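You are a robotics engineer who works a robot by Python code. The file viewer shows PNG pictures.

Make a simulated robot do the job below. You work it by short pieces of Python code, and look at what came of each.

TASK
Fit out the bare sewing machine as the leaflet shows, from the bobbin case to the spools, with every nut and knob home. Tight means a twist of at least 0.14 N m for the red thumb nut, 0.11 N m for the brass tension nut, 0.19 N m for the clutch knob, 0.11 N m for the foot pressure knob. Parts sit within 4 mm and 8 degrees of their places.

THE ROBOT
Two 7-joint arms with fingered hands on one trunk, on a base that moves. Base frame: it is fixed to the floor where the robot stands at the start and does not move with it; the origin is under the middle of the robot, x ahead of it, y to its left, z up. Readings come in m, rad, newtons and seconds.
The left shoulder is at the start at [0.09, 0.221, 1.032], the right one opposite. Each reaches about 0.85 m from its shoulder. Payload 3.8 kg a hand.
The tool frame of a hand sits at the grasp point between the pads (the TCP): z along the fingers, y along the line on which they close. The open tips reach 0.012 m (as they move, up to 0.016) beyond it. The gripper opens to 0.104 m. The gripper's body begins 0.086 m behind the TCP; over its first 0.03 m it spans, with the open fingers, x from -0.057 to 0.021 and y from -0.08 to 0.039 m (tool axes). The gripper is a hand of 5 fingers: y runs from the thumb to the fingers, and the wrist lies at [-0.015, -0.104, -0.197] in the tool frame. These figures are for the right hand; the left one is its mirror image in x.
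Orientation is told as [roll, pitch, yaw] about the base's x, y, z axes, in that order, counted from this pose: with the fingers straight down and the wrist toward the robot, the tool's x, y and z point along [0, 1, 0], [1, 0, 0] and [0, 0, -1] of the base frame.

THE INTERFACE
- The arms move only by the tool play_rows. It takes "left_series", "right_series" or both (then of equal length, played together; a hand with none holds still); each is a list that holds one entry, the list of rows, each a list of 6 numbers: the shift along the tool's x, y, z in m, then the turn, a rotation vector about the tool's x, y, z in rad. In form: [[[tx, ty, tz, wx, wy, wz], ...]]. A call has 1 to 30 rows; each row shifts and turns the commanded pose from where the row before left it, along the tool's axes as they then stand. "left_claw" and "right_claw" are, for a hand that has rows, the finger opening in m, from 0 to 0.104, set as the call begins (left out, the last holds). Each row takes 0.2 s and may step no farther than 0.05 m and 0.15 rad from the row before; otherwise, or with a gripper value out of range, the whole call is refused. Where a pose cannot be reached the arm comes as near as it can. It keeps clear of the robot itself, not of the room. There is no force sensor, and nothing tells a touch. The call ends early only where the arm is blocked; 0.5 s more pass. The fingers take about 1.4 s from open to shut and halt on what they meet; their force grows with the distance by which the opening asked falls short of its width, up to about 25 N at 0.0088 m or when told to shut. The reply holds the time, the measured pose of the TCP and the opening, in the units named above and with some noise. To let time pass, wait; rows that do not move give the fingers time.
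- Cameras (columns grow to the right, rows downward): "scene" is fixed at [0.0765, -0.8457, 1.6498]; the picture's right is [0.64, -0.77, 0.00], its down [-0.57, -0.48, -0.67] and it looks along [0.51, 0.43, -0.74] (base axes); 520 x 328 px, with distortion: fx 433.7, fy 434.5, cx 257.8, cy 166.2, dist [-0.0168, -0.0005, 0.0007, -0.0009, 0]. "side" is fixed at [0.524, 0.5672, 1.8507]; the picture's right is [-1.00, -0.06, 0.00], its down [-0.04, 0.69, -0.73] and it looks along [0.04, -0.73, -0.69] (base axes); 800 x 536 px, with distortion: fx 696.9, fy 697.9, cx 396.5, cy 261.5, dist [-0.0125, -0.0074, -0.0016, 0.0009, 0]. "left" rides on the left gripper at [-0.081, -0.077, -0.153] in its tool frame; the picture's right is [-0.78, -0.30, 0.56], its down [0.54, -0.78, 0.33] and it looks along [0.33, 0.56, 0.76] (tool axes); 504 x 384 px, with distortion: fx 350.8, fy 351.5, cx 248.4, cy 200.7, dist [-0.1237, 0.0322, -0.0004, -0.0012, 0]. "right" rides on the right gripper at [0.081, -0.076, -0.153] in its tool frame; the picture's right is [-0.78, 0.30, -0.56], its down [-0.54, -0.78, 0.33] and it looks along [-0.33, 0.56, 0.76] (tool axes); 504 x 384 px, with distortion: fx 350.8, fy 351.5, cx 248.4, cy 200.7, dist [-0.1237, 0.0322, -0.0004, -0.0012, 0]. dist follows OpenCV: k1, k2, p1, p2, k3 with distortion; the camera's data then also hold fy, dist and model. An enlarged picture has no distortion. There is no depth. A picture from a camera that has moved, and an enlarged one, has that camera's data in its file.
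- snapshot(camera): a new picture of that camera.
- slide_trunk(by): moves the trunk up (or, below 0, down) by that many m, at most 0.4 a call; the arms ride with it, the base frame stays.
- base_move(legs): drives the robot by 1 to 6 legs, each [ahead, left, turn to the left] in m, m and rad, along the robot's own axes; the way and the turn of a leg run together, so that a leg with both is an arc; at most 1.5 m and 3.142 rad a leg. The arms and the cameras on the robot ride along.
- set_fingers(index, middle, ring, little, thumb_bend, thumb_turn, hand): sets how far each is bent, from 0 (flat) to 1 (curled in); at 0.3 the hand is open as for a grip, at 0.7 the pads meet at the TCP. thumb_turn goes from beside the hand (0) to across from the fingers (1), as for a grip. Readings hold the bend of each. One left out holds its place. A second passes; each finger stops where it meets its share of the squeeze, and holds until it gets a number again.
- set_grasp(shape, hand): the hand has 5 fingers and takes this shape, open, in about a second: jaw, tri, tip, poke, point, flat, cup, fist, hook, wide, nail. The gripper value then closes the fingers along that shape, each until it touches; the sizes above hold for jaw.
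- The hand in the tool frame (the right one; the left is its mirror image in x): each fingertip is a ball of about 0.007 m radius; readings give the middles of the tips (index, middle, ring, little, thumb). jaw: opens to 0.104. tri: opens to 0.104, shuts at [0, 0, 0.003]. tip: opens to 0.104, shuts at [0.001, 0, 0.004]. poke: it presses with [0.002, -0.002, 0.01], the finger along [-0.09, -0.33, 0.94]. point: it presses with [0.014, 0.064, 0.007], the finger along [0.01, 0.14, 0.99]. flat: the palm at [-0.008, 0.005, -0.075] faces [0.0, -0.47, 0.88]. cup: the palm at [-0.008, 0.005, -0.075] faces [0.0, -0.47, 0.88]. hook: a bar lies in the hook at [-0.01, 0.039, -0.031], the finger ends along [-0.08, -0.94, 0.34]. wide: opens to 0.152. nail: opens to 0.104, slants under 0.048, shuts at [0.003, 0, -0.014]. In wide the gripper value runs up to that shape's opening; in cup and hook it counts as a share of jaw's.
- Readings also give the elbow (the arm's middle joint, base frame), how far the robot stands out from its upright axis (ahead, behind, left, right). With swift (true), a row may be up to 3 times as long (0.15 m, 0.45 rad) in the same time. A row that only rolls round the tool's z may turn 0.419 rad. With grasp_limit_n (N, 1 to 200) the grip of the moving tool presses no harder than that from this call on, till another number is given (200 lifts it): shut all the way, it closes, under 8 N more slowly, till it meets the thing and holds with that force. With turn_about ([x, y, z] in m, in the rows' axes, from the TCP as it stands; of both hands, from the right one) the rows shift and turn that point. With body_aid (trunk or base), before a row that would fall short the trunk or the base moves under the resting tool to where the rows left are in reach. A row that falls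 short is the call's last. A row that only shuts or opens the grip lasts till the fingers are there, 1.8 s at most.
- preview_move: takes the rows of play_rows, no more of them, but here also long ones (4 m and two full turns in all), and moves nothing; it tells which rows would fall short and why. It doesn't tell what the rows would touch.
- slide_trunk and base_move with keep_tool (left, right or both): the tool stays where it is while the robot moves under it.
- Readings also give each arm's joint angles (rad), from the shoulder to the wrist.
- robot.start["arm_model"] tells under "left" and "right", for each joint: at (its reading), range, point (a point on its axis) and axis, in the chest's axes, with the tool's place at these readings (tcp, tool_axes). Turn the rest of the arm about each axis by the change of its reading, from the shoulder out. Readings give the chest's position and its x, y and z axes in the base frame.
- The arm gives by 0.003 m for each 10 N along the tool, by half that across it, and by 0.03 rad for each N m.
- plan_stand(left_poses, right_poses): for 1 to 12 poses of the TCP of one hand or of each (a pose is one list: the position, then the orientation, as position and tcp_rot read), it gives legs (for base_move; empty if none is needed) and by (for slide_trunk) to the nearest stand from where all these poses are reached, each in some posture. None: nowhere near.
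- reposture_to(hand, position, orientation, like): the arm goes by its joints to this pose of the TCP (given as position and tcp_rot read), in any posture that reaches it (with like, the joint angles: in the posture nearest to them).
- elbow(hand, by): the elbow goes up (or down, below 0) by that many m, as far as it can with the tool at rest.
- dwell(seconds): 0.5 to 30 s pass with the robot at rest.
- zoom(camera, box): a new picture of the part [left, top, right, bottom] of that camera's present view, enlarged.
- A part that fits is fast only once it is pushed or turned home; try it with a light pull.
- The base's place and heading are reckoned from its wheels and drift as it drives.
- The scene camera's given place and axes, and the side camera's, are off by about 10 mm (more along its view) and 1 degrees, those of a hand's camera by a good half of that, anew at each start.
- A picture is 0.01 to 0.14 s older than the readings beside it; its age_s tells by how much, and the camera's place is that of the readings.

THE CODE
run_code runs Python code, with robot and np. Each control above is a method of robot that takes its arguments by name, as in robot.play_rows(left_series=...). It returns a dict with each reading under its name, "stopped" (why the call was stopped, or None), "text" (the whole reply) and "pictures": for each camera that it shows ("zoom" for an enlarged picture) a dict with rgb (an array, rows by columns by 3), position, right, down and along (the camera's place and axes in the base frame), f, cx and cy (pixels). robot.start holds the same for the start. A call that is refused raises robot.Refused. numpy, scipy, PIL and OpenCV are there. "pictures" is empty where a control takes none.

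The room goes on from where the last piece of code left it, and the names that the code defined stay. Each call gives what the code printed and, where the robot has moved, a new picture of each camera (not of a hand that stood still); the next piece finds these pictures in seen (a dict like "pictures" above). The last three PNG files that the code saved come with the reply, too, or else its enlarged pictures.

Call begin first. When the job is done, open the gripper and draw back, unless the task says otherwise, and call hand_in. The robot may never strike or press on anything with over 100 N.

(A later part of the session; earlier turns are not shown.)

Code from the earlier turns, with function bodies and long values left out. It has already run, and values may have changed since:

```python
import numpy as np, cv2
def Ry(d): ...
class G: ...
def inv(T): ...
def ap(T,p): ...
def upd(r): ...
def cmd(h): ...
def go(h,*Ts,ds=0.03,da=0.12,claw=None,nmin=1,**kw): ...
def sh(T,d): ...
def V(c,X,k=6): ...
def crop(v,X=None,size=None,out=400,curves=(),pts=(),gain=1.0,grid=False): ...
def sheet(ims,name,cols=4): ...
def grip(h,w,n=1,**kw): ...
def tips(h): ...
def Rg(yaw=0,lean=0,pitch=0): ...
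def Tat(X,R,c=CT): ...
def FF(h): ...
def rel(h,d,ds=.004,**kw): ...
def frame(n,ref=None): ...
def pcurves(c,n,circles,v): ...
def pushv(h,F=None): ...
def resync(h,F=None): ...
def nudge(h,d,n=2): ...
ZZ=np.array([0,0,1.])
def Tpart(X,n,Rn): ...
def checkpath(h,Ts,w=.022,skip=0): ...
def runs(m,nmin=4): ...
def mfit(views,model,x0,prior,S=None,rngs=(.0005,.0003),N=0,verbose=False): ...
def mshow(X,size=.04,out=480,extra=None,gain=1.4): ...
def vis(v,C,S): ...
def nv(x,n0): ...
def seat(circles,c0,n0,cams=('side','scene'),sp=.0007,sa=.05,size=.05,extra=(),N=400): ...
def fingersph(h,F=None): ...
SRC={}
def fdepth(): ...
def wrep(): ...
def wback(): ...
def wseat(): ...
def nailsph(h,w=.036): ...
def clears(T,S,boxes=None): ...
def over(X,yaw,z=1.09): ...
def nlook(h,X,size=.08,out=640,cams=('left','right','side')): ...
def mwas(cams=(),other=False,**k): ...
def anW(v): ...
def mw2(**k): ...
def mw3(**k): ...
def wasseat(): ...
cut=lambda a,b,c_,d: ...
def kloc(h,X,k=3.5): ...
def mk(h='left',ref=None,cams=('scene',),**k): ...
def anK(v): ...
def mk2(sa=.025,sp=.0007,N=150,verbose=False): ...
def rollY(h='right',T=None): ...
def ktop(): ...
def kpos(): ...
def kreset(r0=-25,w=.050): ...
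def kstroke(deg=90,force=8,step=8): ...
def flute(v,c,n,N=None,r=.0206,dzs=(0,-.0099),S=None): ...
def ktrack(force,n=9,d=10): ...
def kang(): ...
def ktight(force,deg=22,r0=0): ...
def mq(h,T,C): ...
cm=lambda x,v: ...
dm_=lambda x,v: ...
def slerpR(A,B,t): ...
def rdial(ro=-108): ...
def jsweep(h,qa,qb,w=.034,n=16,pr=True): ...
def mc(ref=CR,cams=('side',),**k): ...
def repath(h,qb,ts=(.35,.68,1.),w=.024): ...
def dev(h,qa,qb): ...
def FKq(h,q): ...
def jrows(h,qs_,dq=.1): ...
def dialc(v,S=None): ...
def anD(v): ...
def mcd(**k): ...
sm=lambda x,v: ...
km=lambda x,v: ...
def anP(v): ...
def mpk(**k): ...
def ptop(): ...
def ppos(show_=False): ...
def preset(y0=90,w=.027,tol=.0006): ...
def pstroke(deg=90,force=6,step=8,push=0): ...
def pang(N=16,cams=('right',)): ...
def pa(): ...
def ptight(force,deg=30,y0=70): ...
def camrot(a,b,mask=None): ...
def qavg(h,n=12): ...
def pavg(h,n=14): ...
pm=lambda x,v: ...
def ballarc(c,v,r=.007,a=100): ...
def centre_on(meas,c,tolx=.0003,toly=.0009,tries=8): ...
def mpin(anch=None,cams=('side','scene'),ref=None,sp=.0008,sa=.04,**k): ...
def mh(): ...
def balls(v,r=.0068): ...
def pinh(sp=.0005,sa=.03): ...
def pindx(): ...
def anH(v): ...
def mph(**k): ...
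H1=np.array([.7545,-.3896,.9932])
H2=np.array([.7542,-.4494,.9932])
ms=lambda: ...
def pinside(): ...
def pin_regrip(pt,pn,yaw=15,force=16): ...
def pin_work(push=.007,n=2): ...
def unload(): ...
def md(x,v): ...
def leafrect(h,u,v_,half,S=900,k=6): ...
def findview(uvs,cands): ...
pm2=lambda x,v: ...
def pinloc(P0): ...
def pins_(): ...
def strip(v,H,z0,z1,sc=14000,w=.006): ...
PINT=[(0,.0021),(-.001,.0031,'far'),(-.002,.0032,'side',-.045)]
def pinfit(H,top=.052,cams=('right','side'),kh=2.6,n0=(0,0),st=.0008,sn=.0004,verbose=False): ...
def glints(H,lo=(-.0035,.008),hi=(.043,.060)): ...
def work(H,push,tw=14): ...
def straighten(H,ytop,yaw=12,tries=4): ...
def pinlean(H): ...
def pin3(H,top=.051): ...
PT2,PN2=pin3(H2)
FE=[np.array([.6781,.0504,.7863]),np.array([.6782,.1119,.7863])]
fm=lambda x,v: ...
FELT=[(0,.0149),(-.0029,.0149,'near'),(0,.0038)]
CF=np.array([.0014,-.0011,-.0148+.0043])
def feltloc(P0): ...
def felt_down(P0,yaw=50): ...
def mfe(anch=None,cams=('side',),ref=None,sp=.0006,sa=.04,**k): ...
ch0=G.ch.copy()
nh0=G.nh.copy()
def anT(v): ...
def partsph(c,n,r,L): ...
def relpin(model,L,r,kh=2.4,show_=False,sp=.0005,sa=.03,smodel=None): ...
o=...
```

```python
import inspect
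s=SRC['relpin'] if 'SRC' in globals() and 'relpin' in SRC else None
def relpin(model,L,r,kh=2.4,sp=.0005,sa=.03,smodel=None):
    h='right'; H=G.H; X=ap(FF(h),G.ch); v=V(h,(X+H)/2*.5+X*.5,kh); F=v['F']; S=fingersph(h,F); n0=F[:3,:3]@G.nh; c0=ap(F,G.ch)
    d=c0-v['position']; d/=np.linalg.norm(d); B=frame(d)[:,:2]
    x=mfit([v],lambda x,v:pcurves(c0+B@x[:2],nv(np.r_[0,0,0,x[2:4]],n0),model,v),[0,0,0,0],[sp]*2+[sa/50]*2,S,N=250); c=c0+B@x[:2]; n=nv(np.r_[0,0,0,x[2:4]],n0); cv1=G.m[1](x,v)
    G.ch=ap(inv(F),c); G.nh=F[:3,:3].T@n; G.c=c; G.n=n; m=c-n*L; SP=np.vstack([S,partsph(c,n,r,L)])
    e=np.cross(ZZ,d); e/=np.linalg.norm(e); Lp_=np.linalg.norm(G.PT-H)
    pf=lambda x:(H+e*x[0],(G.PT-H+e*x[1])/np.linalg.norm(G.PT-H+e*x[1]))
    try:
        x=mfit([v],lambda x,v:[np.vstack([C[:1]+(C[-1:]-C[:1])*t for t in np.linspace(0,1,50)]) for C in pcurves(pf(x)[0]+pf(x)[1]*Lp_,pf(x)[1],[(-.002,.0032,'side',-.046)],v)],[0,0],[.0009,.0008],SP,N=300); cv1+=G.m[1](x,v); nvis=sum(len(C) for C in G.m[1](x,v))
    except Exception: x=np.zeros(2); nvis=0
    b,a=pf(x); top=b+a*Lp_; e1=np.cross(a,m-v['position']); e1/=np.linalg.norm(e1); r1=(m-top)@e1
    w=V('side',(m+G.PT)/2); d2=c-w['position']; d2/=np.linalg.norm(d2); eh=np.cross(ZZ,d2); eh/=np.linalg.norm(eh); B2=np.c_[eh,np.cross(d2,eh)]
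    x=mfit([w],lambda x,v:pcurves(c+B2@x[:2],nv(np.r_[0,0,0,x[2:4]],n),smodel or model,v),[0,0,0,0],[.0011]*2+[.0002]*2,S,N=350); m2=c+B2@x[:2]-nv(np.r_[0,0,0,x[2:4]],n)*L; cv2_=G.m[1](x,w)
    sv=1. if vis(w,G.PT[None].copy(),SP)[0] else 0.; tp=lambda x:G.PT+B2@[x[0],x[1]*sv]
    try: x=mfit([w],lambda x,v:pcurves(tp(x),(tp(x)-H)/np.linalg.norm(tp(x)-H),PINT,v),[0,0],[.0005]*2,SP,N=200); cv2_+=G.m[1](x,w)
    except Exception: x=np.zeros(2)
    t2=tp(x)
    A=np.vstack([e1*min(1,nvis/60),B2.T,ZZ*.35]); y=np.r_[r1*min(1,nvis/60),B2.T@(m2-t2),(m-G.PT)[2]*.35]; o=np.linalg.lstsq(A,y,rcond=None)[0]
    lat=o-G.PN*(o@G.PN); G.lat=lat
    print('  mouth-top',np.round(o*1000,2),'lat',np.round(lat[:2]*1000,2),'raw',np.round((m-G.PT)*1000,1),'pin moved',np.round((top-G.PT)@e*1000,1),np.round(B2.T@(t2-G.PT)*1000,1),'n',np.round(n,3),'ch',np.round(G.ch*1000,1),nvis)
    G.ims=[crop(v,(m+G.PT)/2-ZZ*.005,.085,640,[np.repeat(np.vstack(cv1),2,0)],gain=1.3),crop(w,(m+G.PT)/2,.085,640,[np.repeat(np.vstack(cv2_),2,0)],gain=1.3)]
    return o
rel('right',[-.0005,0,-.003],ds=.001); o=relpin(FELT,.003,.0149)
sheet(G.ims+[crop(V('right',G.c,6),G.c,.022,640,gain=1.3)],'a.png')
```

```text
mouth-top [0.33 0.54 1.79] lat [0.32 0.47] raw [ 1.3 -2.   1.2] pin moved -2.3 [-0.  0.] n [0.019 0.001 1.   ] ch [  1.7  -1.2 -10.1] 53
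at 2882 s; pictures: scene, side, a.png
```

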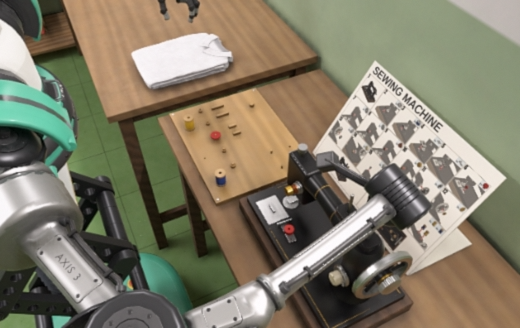

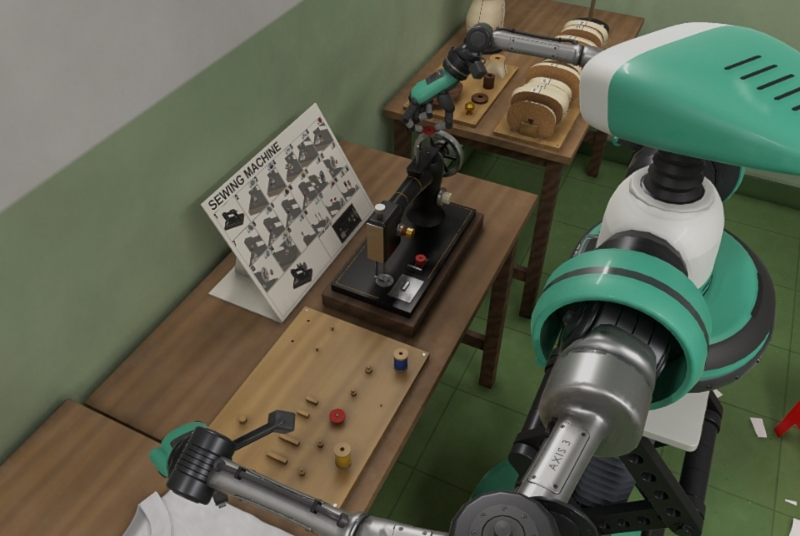

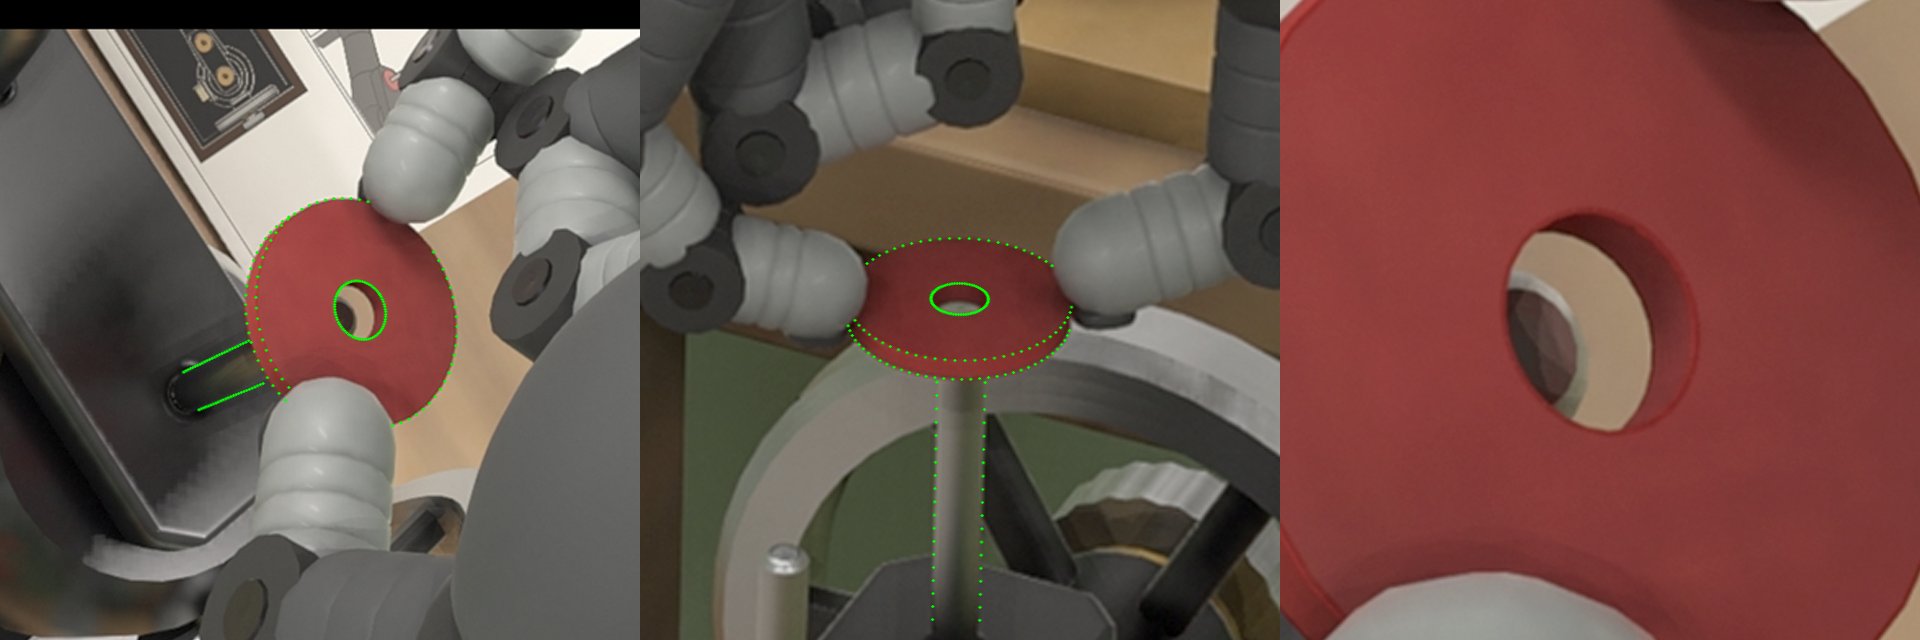

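```python
ims=[]; ch0=G.ch.copy(); nh0=G.nh.copy()
for k in range(3):
    rel('right',[0,-.0001,-.002],ds=.001); o=relpin(FELT,.003,.0149); ims.append(crop(V('right',G.c,6),G.c,.03,480,gain=1.3))
    if np.linalg.norm(G.ch-ch0)>.0009 or np.linalg.norm(G.nh-nh0)>.06: print('touch'); break
sheet(ims+[cv2.resize(G.ims[1],(480,480))],'a.png')
```

```text
mouth-top [ 0.44  0.57 -0.01] lat [0.44 0.57] raw [ 1.4 -1.5 -0.9] pin moved -2.0 [ 0.2 -0. ] n [ 0.028 -0.018  0.999] ch [  1.7  -1.2 -10.1] 49
  mouth-top [-0.84  0.77 -1.89] lat [-0.83  0.84] raw [ 1.5 -2.3 -3.6] pin moved -2.8 [ 0.7 -0. ] n [ 0.023 -0.004  1.   ] ch [  1.7  -1.1 -10.1] 44
  mouth-top [-0.73  2.17 -3.95] lat [-0.71  2.31] raw [ 1.6 -1.9 -5.5] pin moved -3.7 [0.5 0.6] n [ 0.023 -0.003  1.   ] ch [  1.7  -1.1 -10.1] 39
at 2885 s; pictures: scene, right, side, a.png
```

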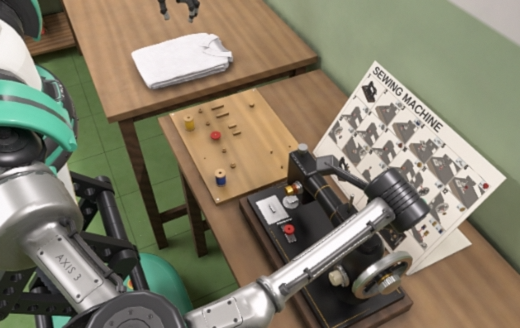

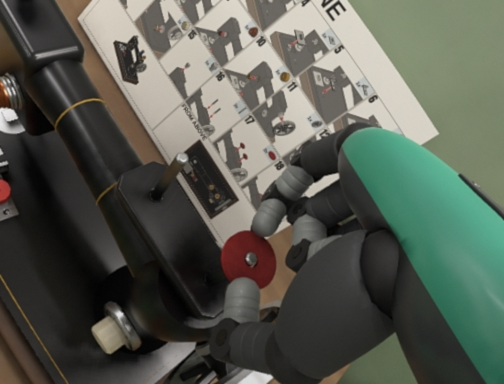

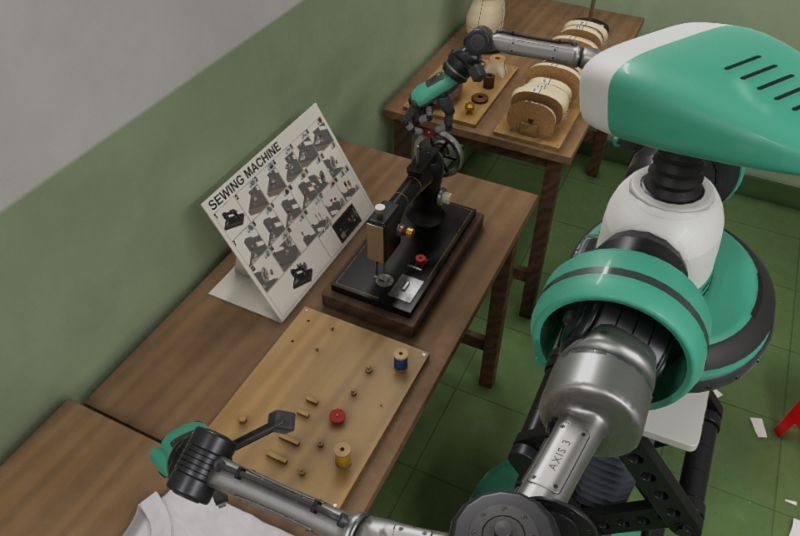

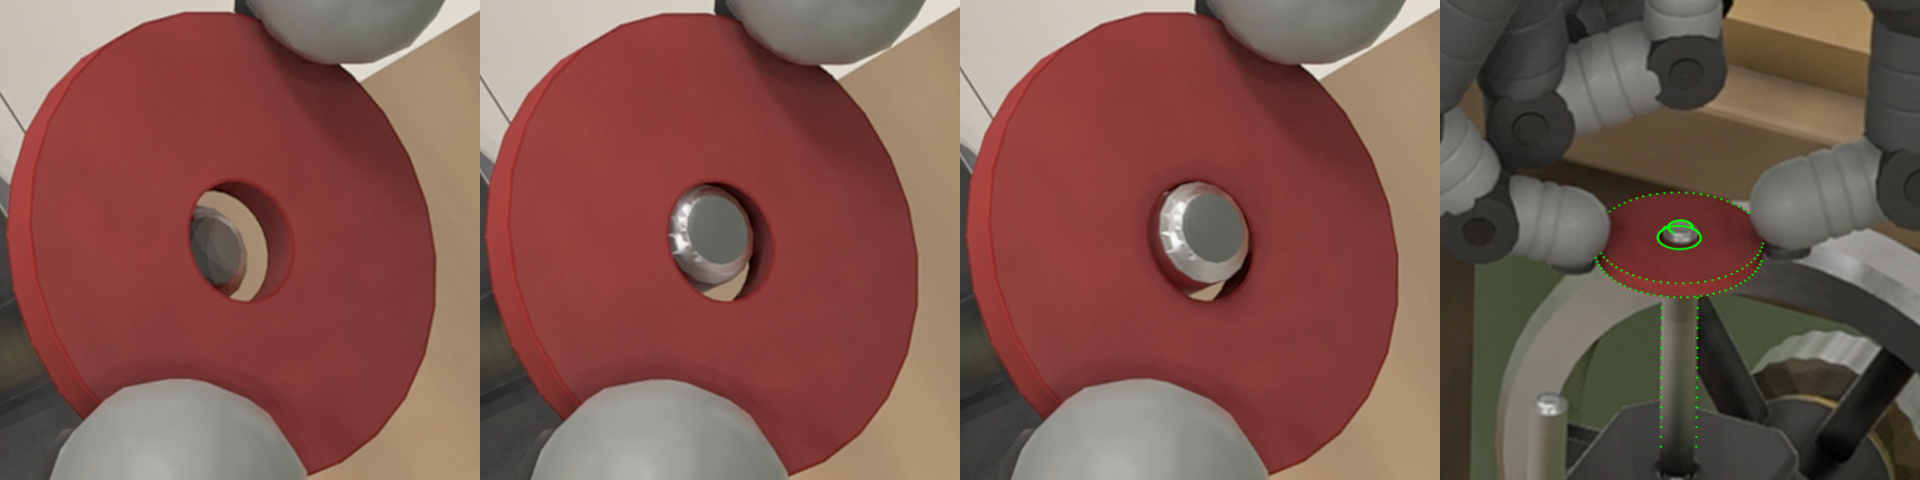

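```python
def onpin(model,L,r,kh=2.2,smodel=None):
    h='right'; H=G.H; X=ap(FF(h),G.ch); v=V(h,(X+H+[0,0,.028])/2,kh); F=v['F']; S=fingersph(h,F); n0=F[:3,:3]@G.nh; c0=ap(F,G.ch)
    d=c0-v['position']; d/=np.linalg.norm(d); B=frame(d)[:,:2]; SPn=np.array([np.r_[H+G.PN*z,.0036] for z in np.arange(max(0,c0[2]-H[2])+.003,.052,.003)]).reshape(-1,4)
    x=mfit([v],lambda x,v:pcurves(c0+B@x[:2],nv(np.r_[0,0,0,x[2:4]],n0),model,v),[0,0,0,0],[.0005]*2+[.0007]*2,np.vstack([S,SPn]),N=250); c=c0+B@x[:2]; n=nv(np.r_[0,0,0,x[2:4]],n0); cv1=G.m[1](x,v)
    G.ch=ap(inv(F),c); G.nh=F[:3,:3].T@n; G.c=c; G.n=n; z=c[2]-H[2]; up=.049-z
    def pinline(v,c,S_):
        d=c-v['position']; e=np.cross(ZZ,d); e/=np.linalg.norm(e)
        ln=lambda x,v:pcurves(c+e*x[0],(ZZ+e*x[1]*50),[(up,.0032,'side',-up+.001)]+([(-.016,.0032,'side',-(z-.018))] if z>.024 and v['cam']=='side' else []),v)
        x=mfit([v],ln,[0,0],[.0005,.0004],S_,N=200); return e,x,G.m[1](x,v)
    e1,x1,cv=pinline(v,c,S); cv1+=cv
    w=V('side',c); d2=c-w['position']; d2/=np.linalg.norm(d2); B2=frame(d2)[:,:2]
    x=mfit([w],lambda x,v:pcurves(c+B2@x[:2],nv(np.r_[0,0,0,x[2:4]],n),smodel or model,v),[0,0,0,0],[.0011]*2+[.0002]*2,np.vstack([S,SPn]),N=350); c2=c+B2@x[:2]; cv2_=G.m[1](x,w)
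    e2,x2,cv=pinline(w,c2,S); cv2_+=cv
    o=np.linalg.solve(np.array([e1[:2],e2[:2]]),[x1[0],x2[0]]); tl=np.linalg.solve(np.array([e1[:2],e2[:2]]),[x1[1]*50,x2[1]*50])
    dh=-d2[:2]/np.linalg.norm(d2[:2]); zs=c2[2]-H[2]-((c2-H)[:2]-tl*z+o)@dh*(-d2[2]/np.linalg.norm(d2[:2]))
    print('  z %.1f side z %.1f pin-felt'%(z*1000,zs*1000),np.round(o*1000,2),'pin tilt',np.round(tl,3),'n',np.round(n,3),'ch',np.round(G.ch*1000,1))
    G.ims=[crop(v,c+ZZ*up*.3,.085,560,[np.repeat(np.vstack(cv1),2,0)],gain=1.3),crop(w,c+ZZ*up*.3,.085,560,[np.repeat(np.vstack(cv2_),2,0)],gain=1.3)]
    return o,zs,tl
def lean_to(ln,dz,dxy=(0,0),yaw=None):
    T=cmd('right'); c=ap(T,G.ch); R=T[:3,:3]@Ry(ln); return Tat(c+[dxy[0],dxy[1],dz],R,G.ch)
go('right',lean_to(1.5,-.009,(0,.0004)),ds=.0025); o,z,tl=onpin(FELT,.003,.0149); ims=G.ims
if np.linalg.norm(o)<.0015:
    go('right',lean_to(1.5,-.010,o*.8-tl*.01),ds=.0025); o,z,tl=onpin(FELT,.003,.0149); ims=ims+G.ims
sheet(ims,'a.png',2)
```

```text
z 39.6 side z 39.7 pin-felt [-0.48  0.44] pin tilt [0.017 0.021] n [ 0.026 -0.023  0.999] ch [  1.7  -1.2 -10.1]
  z 29.3 side z 29.0 pin-felt [-0.31  0.  ] pin tilt [0.025 0.004] n [ 0.059 -0.037  0.998] ch [  1.3  -1.1 -10.3]
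at 2887 s; pictures: scene, right, side, a.png
```

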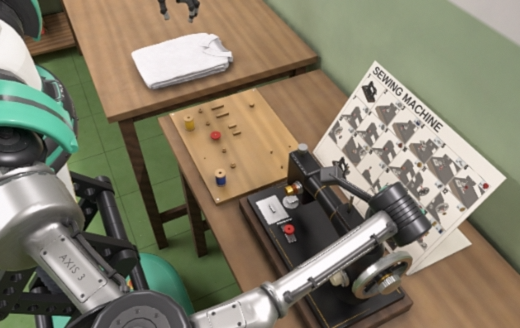

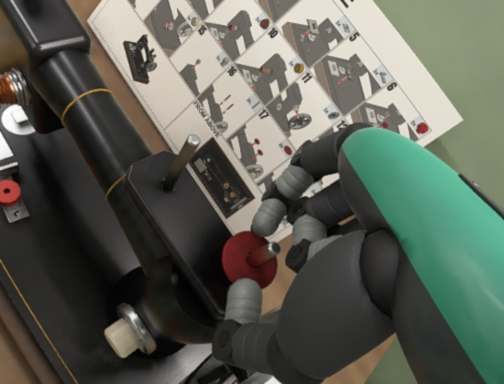

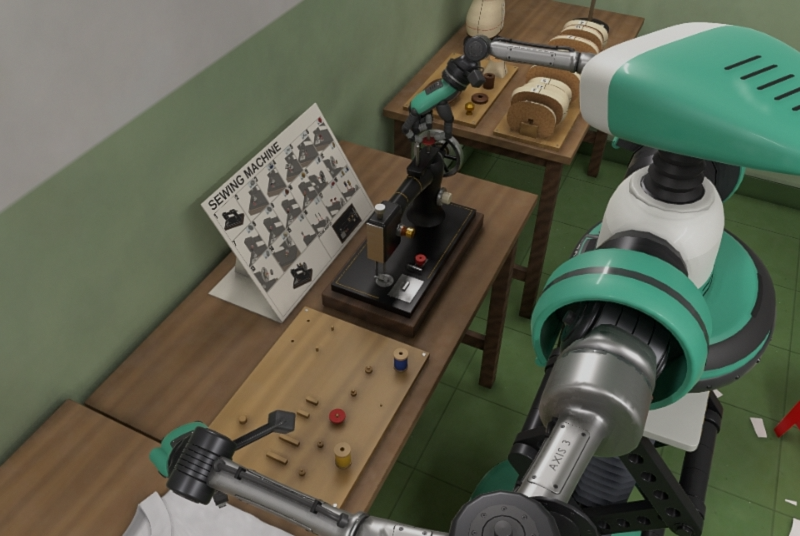

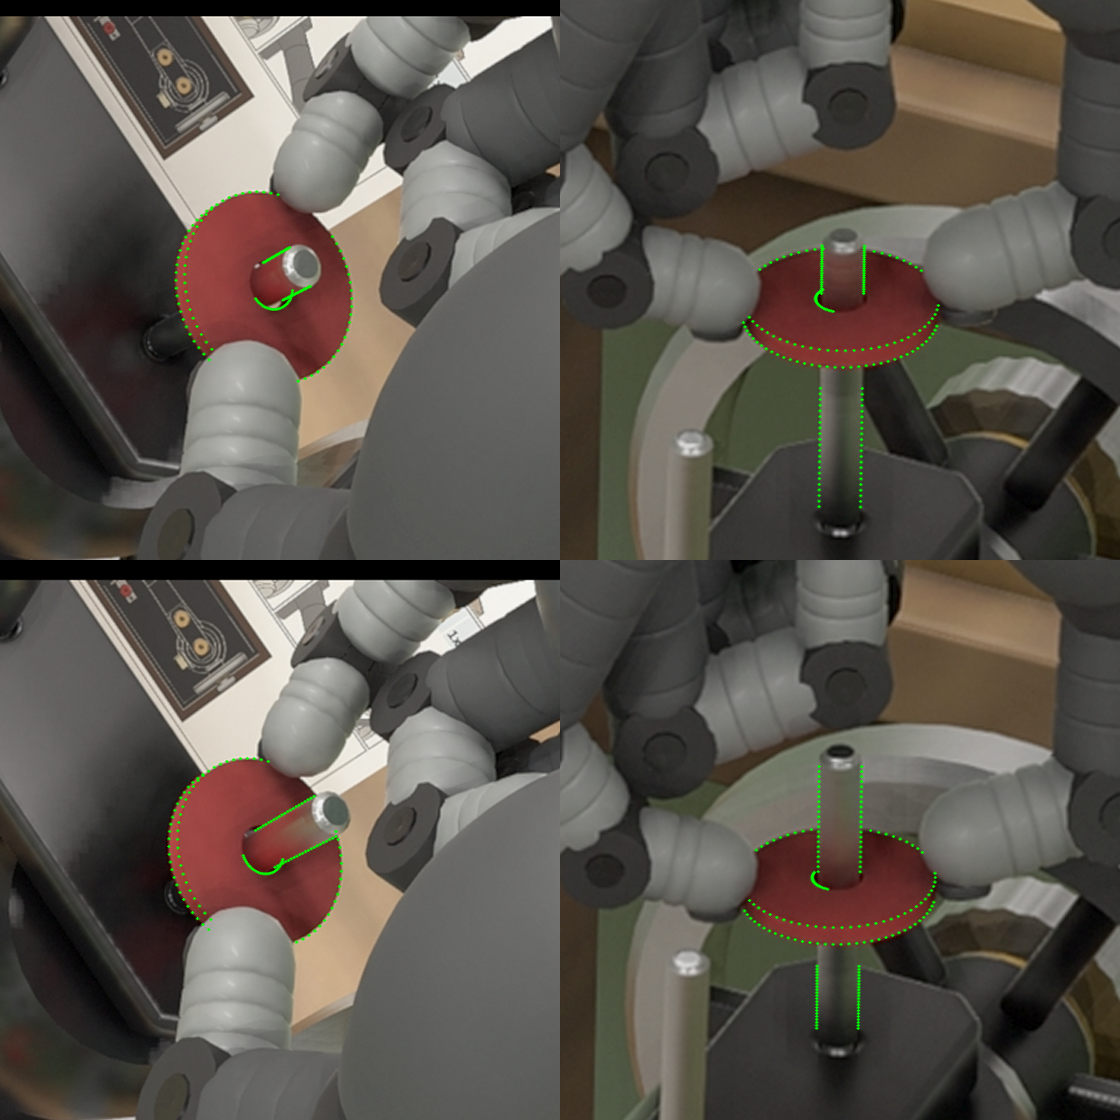

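```python
bx=[b for b in G.box if not (abs(b[0][0]-.751)<1e-6 and abs(b[0][1]+.453)<1e-6) and not (abs(b[0][0]-.737)<1e-6)]
print(clears(lean_to(2,-.026),nailsph('right',.026),bx))
ims=[]
for zt,ln in ((.019,1),(.011,1),(.0055,0)):
    if np.linalg.norm(o)>.0015 or abs(G.n[2])<.98: print('stop'); break
    go('right',lean_to(ln,zt-z,o*.8+tl*(zt-z)),ds=.002); o,z,tl=onpin(FELT,.003,.0149); ims=ims+G.ims
sheet(ims[-4:],'a.png',2); print(np.round(pushv('right')*1000,1))
```

```text
(0.0017, [-45, 4, -42])
  z 19.5 side z 19.4 pin-felt [ 0.32 -0.36] pin tilt [0.012 0.017] n [ 0.043 -0.032  0.999] ch [  1.4  -1.2 -10.2]
  z 11.2 side z 10.3 pin-felt [-0.71  0.27] pin tilt [-0.014  0.033] n [ 0.045 -0.062  0.997] ch [  1.5  -1.3 -10.1]
  z 6.8 side z 6.0 pin-felt [ 0.12 -0.42] pin tilt [-0.013  0.031] n [ 0.02  -0.011  1.   ] ch [  1.4  -1.2 -10.2]
[-0.3 -0.6  0.1]
at 2891 s; pictures: scene, right, side, a.png
```

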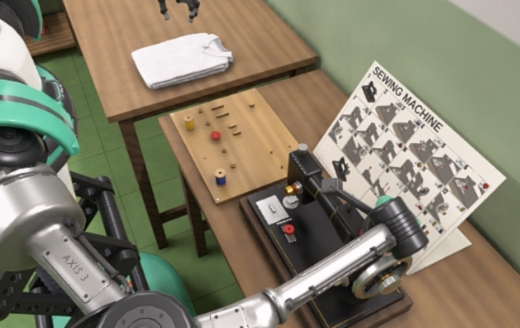

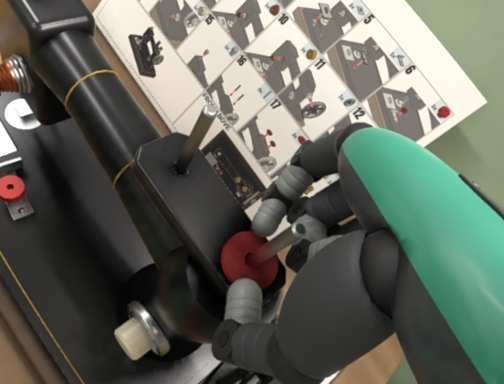

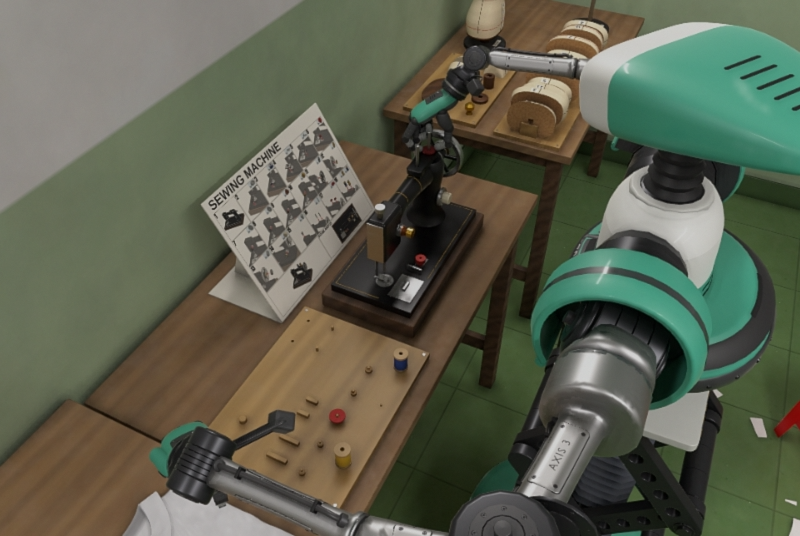

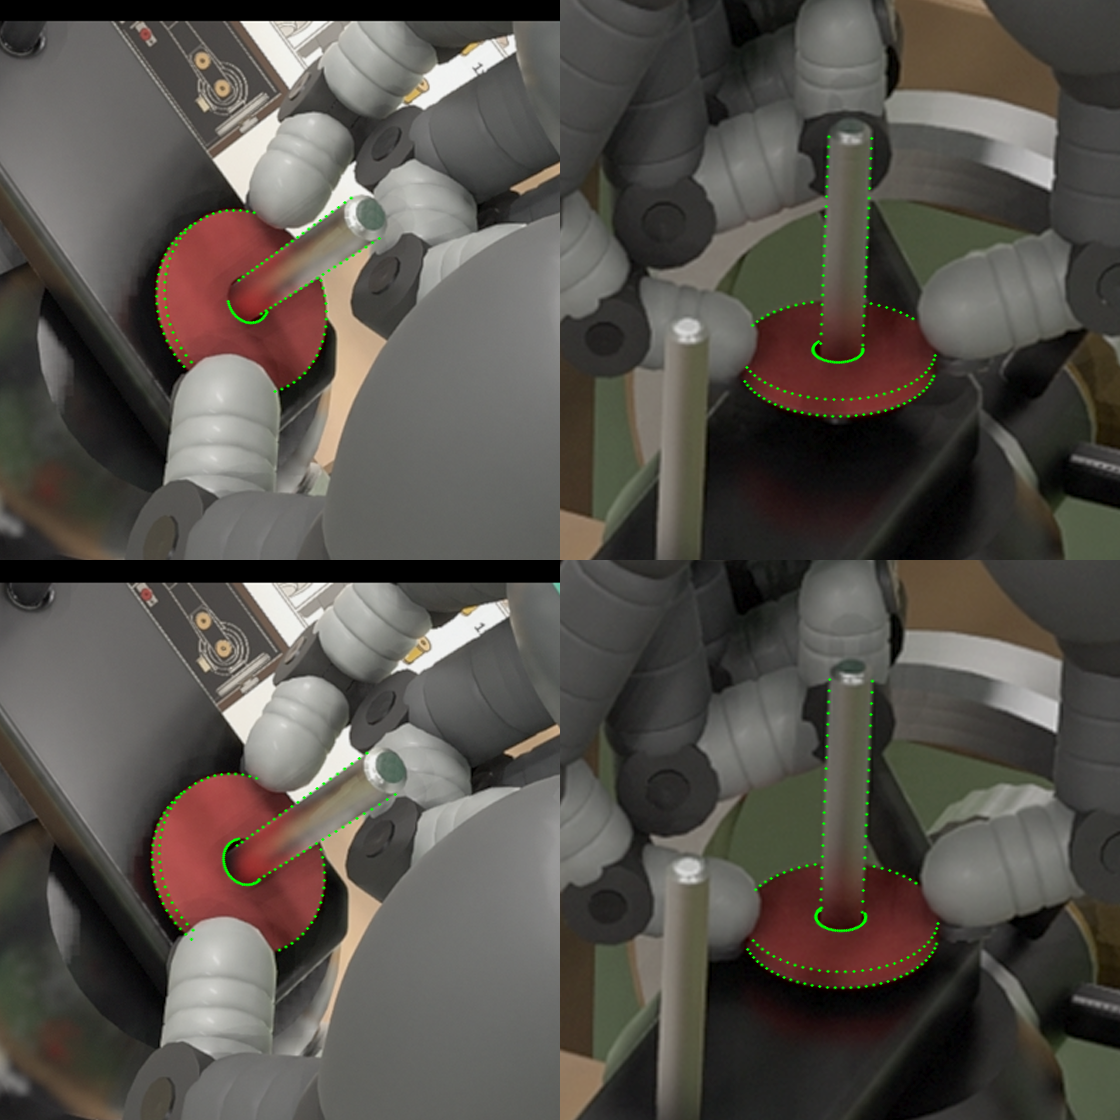

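```python
rel('right',[0,0,-.0016],ds=.001); print(np.round(pushv('right')*1000,1))
grip('right',.034); upd(robot.dwell(seconds=.5)); print(tips('right'))
ims=[crop(V('right',H2+[0,0,.02],2.2),H2+[0,0,.015],.085,560,gain=1.3),crop(V('side',H2),H2+[0,0,.015],.085,560,gain=1.3)]
sheet(ims,'a.png')
```

```text
[-0.6  0.1  0.6]
[[2.7, 24.1, -12.5], [-9.1, -3.9, -46.9], [-25.0, -5.2, -56.4], [-37.5, -8.1, -61.8], [1.4, -25.0, -14.3]]
at 2893 s; pictures: scene, right, side, a.png
```

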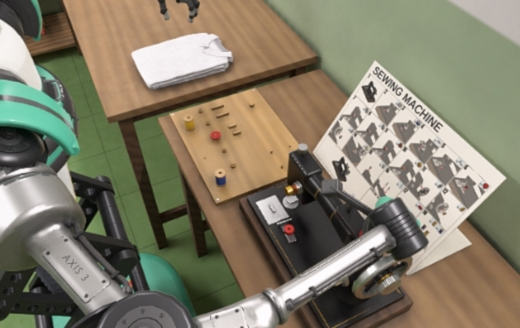

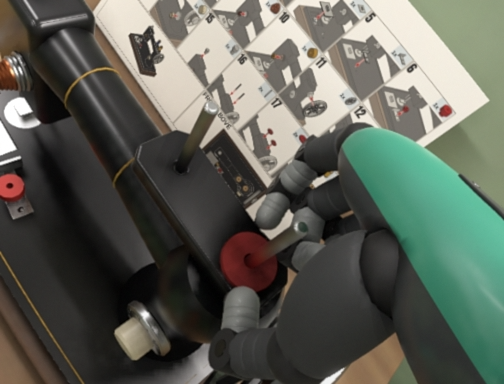

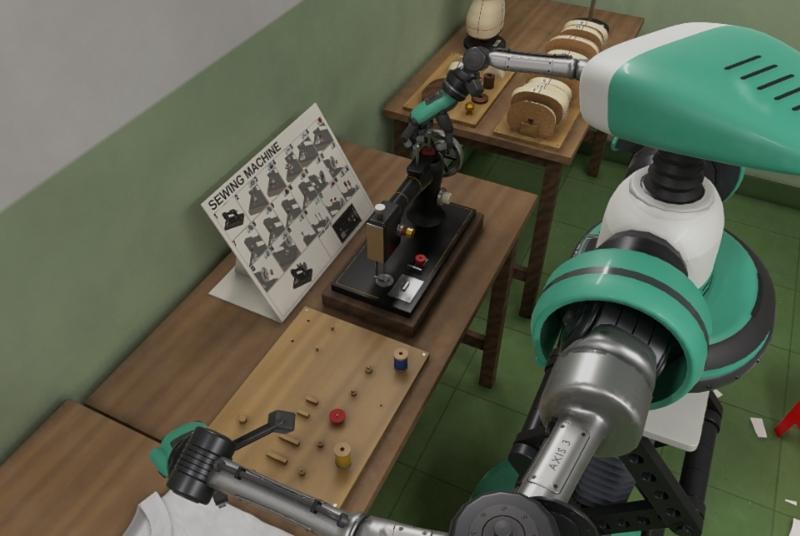

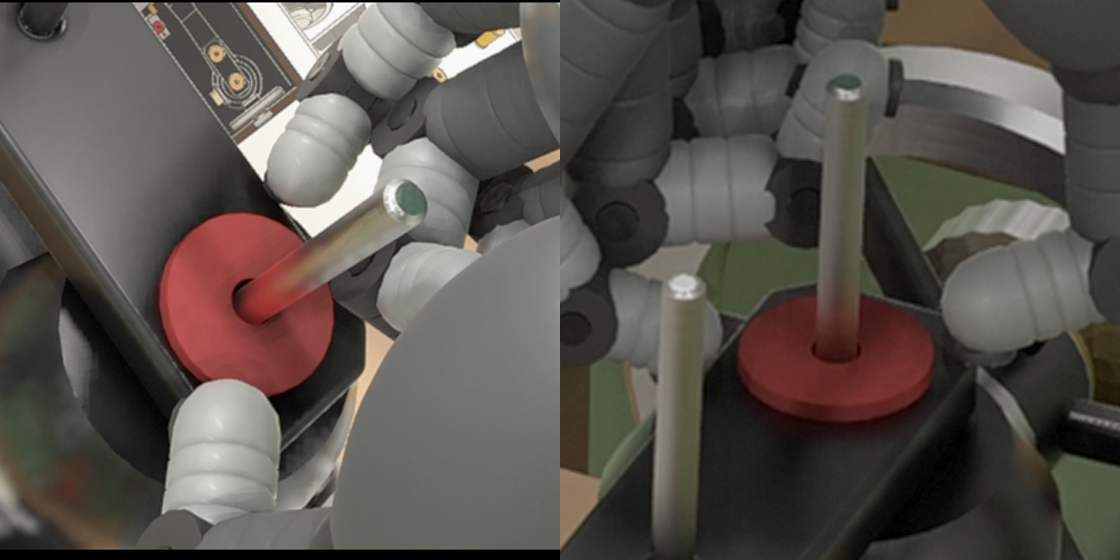

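```python
resync('right'); rel('right',[0,0,.012],ds=.003); rel('right',[0,0,.06],ds=.01)
T=Tat(FE[1],Rg(50,5),CF)
rt=[Tat([.70,-.25,1.09],Rg(35,5),CF),Tat([.68,-.03,1.04],Rg(45,5),CF),sh(T,[0,0,.1]),sh(T,[0,0,.025])]; checkpath('right',rt,.034); go('right',*rt)
PT1,PN1=pin3(H1); ims=mshow(H1+[0,0,.025],.065,480); PT2,PN2=pin3(H2); ims+=mshow(H2+[0,0,.025],.065,480)
c,n,im=seat([(0,.0149),(-.0029,.0149,'near')],H2+[0,0,.003],ZZ); ims+=im
x,t,v=feltloc(FE[1]); print(x); ims+=mshow(FE[1],.06,480)
sheet(ims,'a.png',4)
```

```text
marg 0.44 clear (0.0012, [0, -24, 4]) arm 0.131 hh 0.222 [ 0.99  0.08 -1.53  1.25  0.77 -0.74  0.48]
  fit [ 0.0511 -0.0004  0.0004] [(97, 143, 0.11), (84, 143, 0.11)]
top 51.08 [-0.018  0.018  1.   ] 1.5
  fit [ 0.0511 -0.0002  0.0007] [(89, 142, 0.11), (59, 149, 0.2)]
top 51.06 [-0.008  0.037  0.999] 2.2
seat [-0.09  0.72 -0.11] n [-0.001  0.     1.   ] tilt 0.0
in hand [-4.54  1.71 15.64]
[0.6788 0.1117 0.7863]
at 2901 s; pictures: scene, right, side, a.png
```

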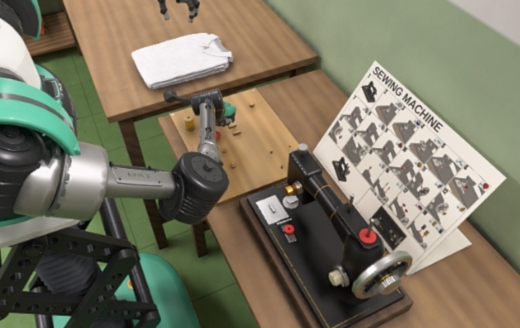

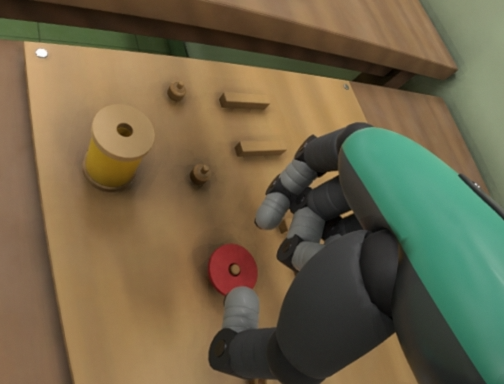

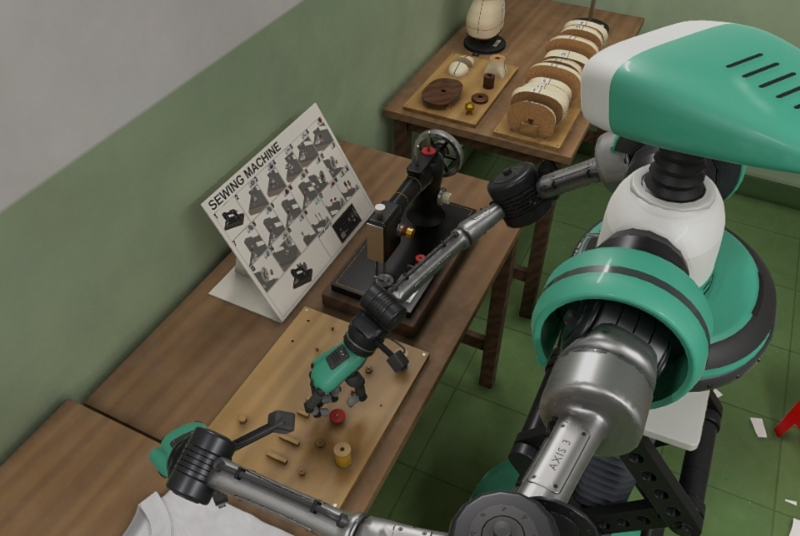

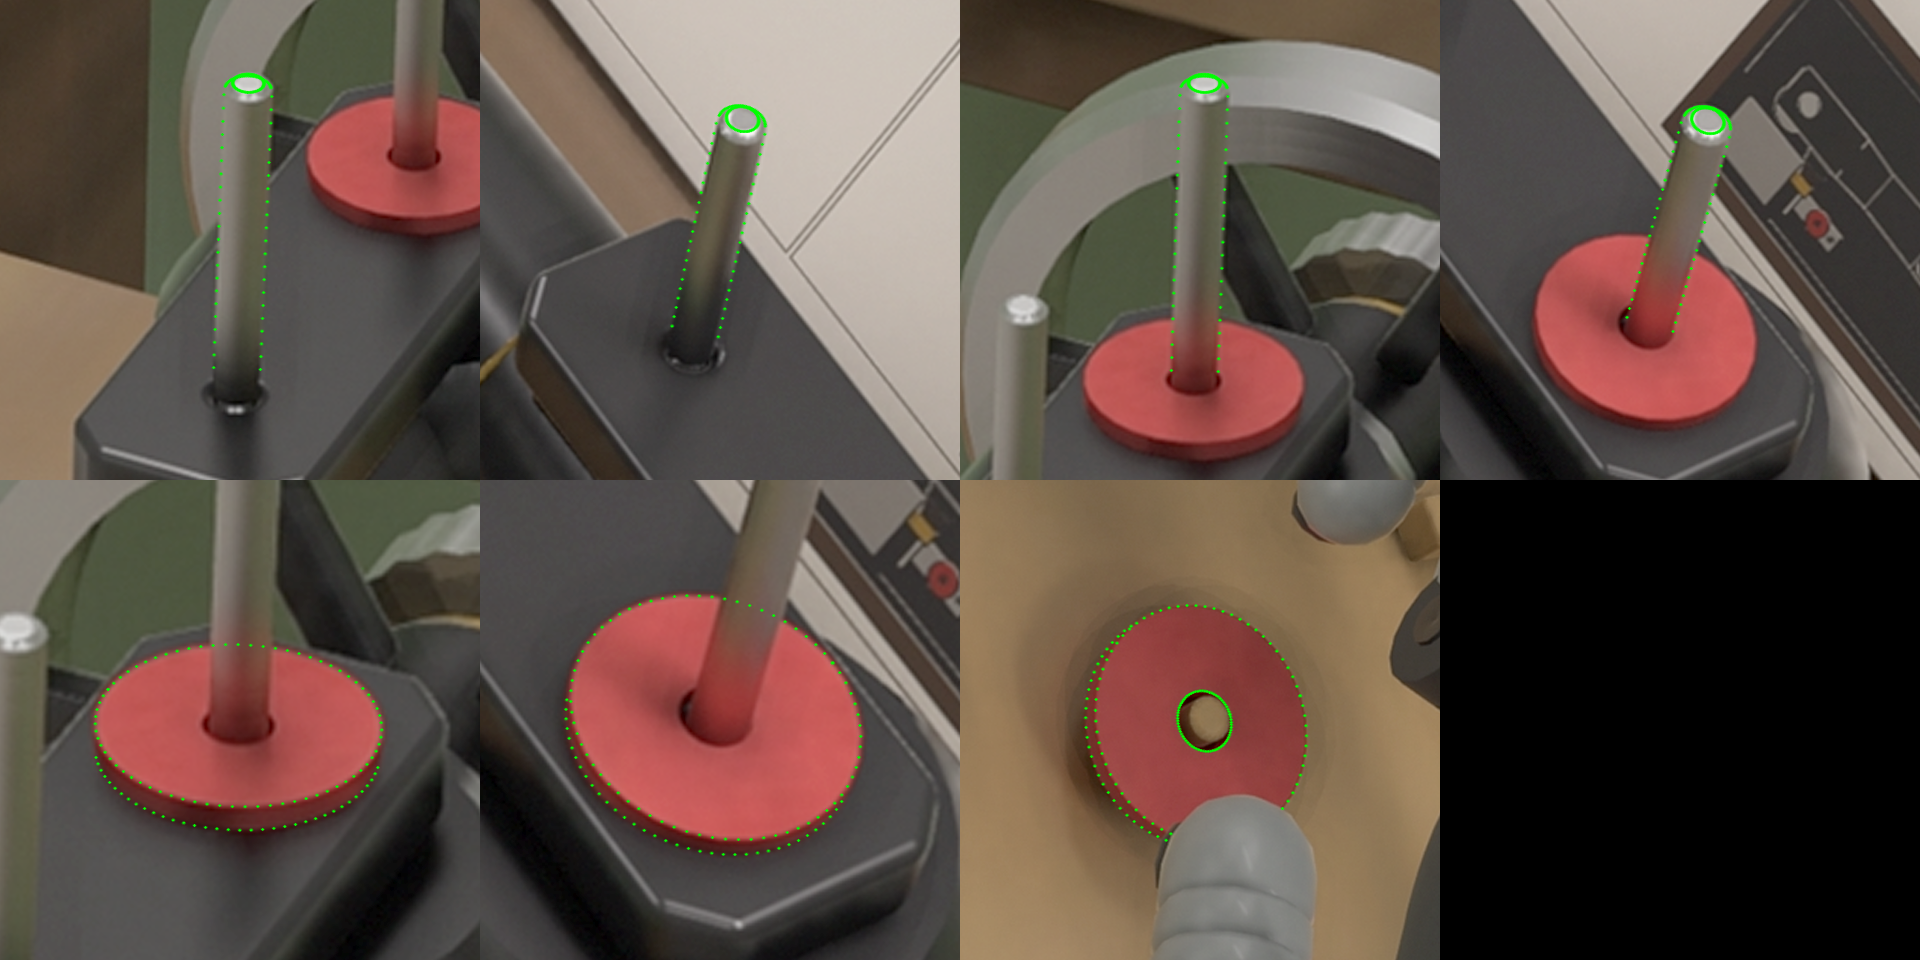

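```python
FE[1]=np.array([.6785,.1117,.7863]); ok=felt_down(FE[1]); print(ok,tips('right'),np.round(pushv('right')*1000,1))
ims=mshow(FE[1],.07,480,gain=1.2)
if ok:
    resync('right'); grip('right',0.0,grasp_limit_n=5); upd(robot.dwell(seconds=.5)); print(G.r['right_grip_width'],tips('right'))
    F=FF('right'); G.ch=ap(inv(F),FE[1]); G.nh=F[:3,:3].T@ZZ
    c,n=mfe(ref=FE[1],cams=()); print(np.round(G.nh,3)); ims+=mshow(FE[1],.06,480,gain=1.2)
    if abs(n[2])>.995 and np.linalg.norm(c-FE[1])<.002:
        rel('right',[0,0,.0025],ds=.0013); upd(robot.dwell(seconds=3)); c,n=mfe(ref=FE[1],cams=()); print(np.round(G.nh,3)); ims+=mshow(FE[1],.06,480,gain=1.2)
ims.append(crop(V('side',FE[1]),FE[1],.06,480,gain=1.2)); sheet(ims,'a.png')
```

```text
settled 1 [-0.4   0.04 -0.27] [0.19 0.19 0.07]
settled 4 [-0.74  0.34 -1.1 ] [-0.09 -0.28  0.14]
in hand [  0.99  -1.61 -11.64]
in hand [  1.91  -2.07 -10.78]
in hand [ 1.13 -0.85 -9.79]
in hand [  1.57  -1.38 -10.8 ]
True [[2.7, 24.1, -12.5], [-9.1, -3.9, -46.9], [-25.0, -7.3, -56.0], [-37.5, -8.1, -61.8], [1.4, -25.0, -14.3]] [ 0.9 -0.3  0.1]
0.0226 [[2.2, 17.2, -14.2], [-8.8, -4.1, -55.5], [-25.8, -5.7, -63.2], [-36.0, -6.6, -67.7], [3.1, -19.9, -14.7]]
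  rel [-0.4   0.29 -0.7 ] n [-0.044 -0.007  0.999] inhand [  1.3  -1.  -10. ] 0.0226
[ 0.111 -0.03  -0.993]
  rel [1.03 0.09 1.52] n [-0.062  0.017  0.998] inhand [ 0.7 -0.6 -9.8] 0.0225
[ 0.139 -0.024 -0.99 ]
at 2913 s; pictures: scene, right, side, a.png
```

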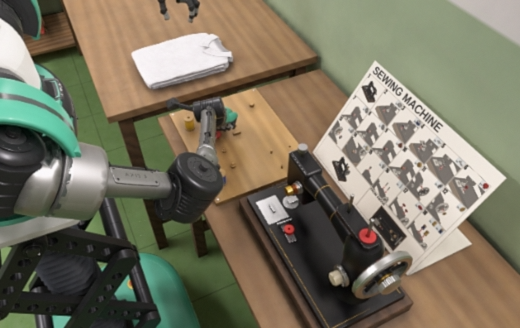

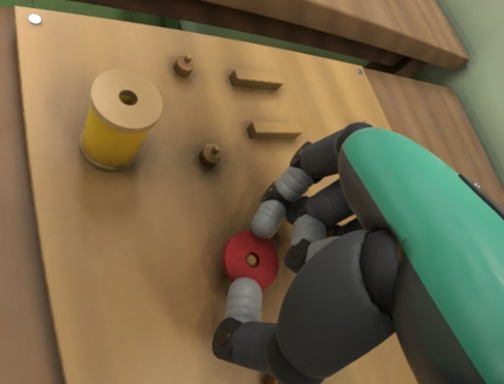

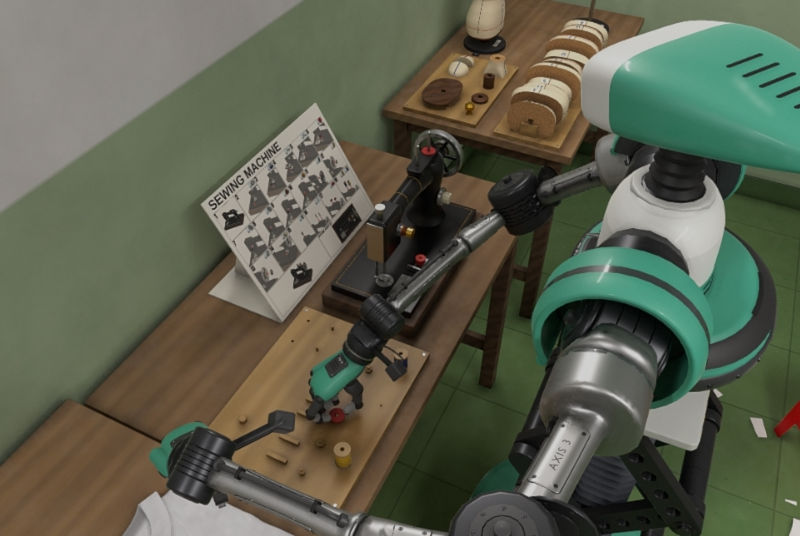

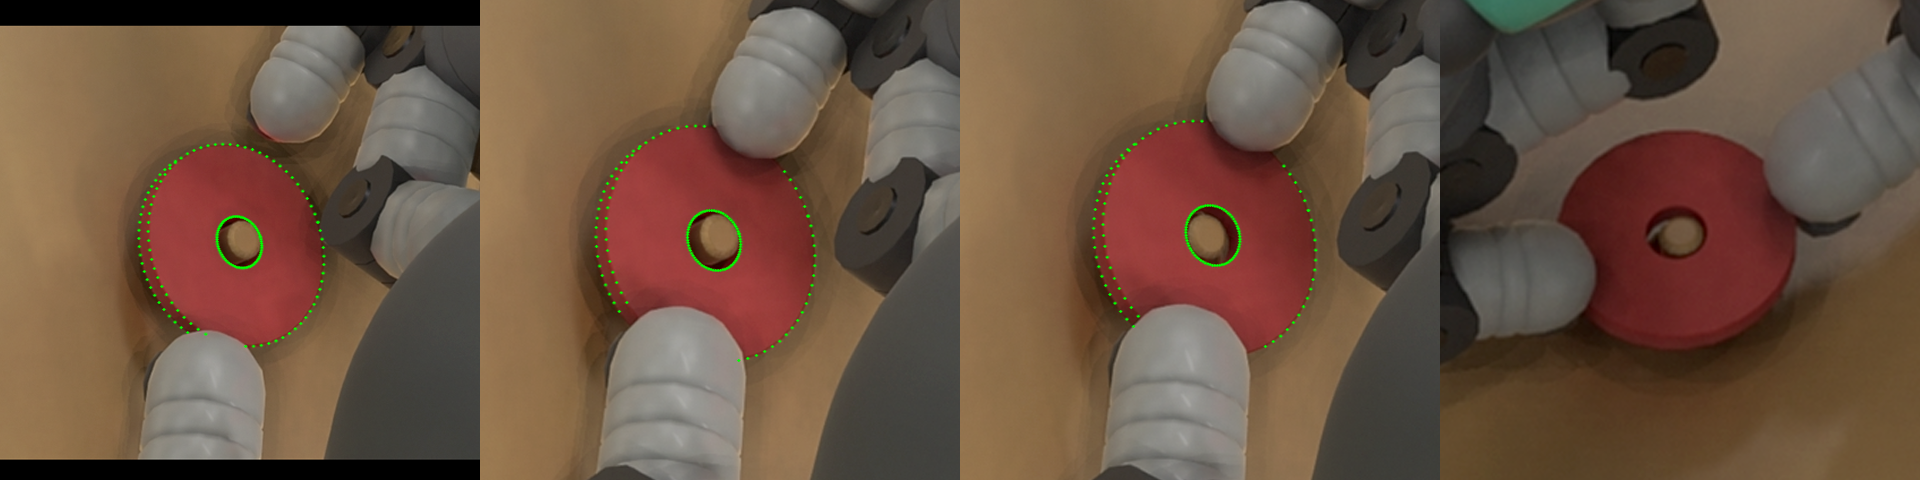

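```python
ims=[]
for k in range(3):
    upd(robot.dwell(seconds=2.5)); c,n=mfe(ref=FE[1],cams=()); print(np.round(G.nh,3),tips('right')[0],tips('right')[4]); ims+=mshow(FE[1],.06,480,gain=1.2)
sheet(ims,'a.png')
```

```text
rel [1.16 0.07 1.44] n [-0.062  0.015  0.998] inhand [ 0.6 -0.5 -9.8] 0.0225
[ 0.139 -0.026 -0.99 ] [2.7, 17.5, -12.9] [1.4, -19.8, -15.2]
  rel [0.74 0.45 1.35] n [-0.061  0.024  0.998] inhand [ 1.1 -0.5 -9.6] 0.0224
[ 0.143 -0.018 -0.989] [2.7, 17.5, -12.9] [3.4, -20.7, -14.7]
  rel [0.77 0.3  1.58] n [-0.059  0.022  0.998] inhand [ 1.  -0.6 -9.9] 0.0224
[ 0.141 -0.018 -0.99 ] [2.7, 17.5, -12.9] [2.4, -20.3, -15.1]
at 2921 s; pictures: scene, side, a.png
```

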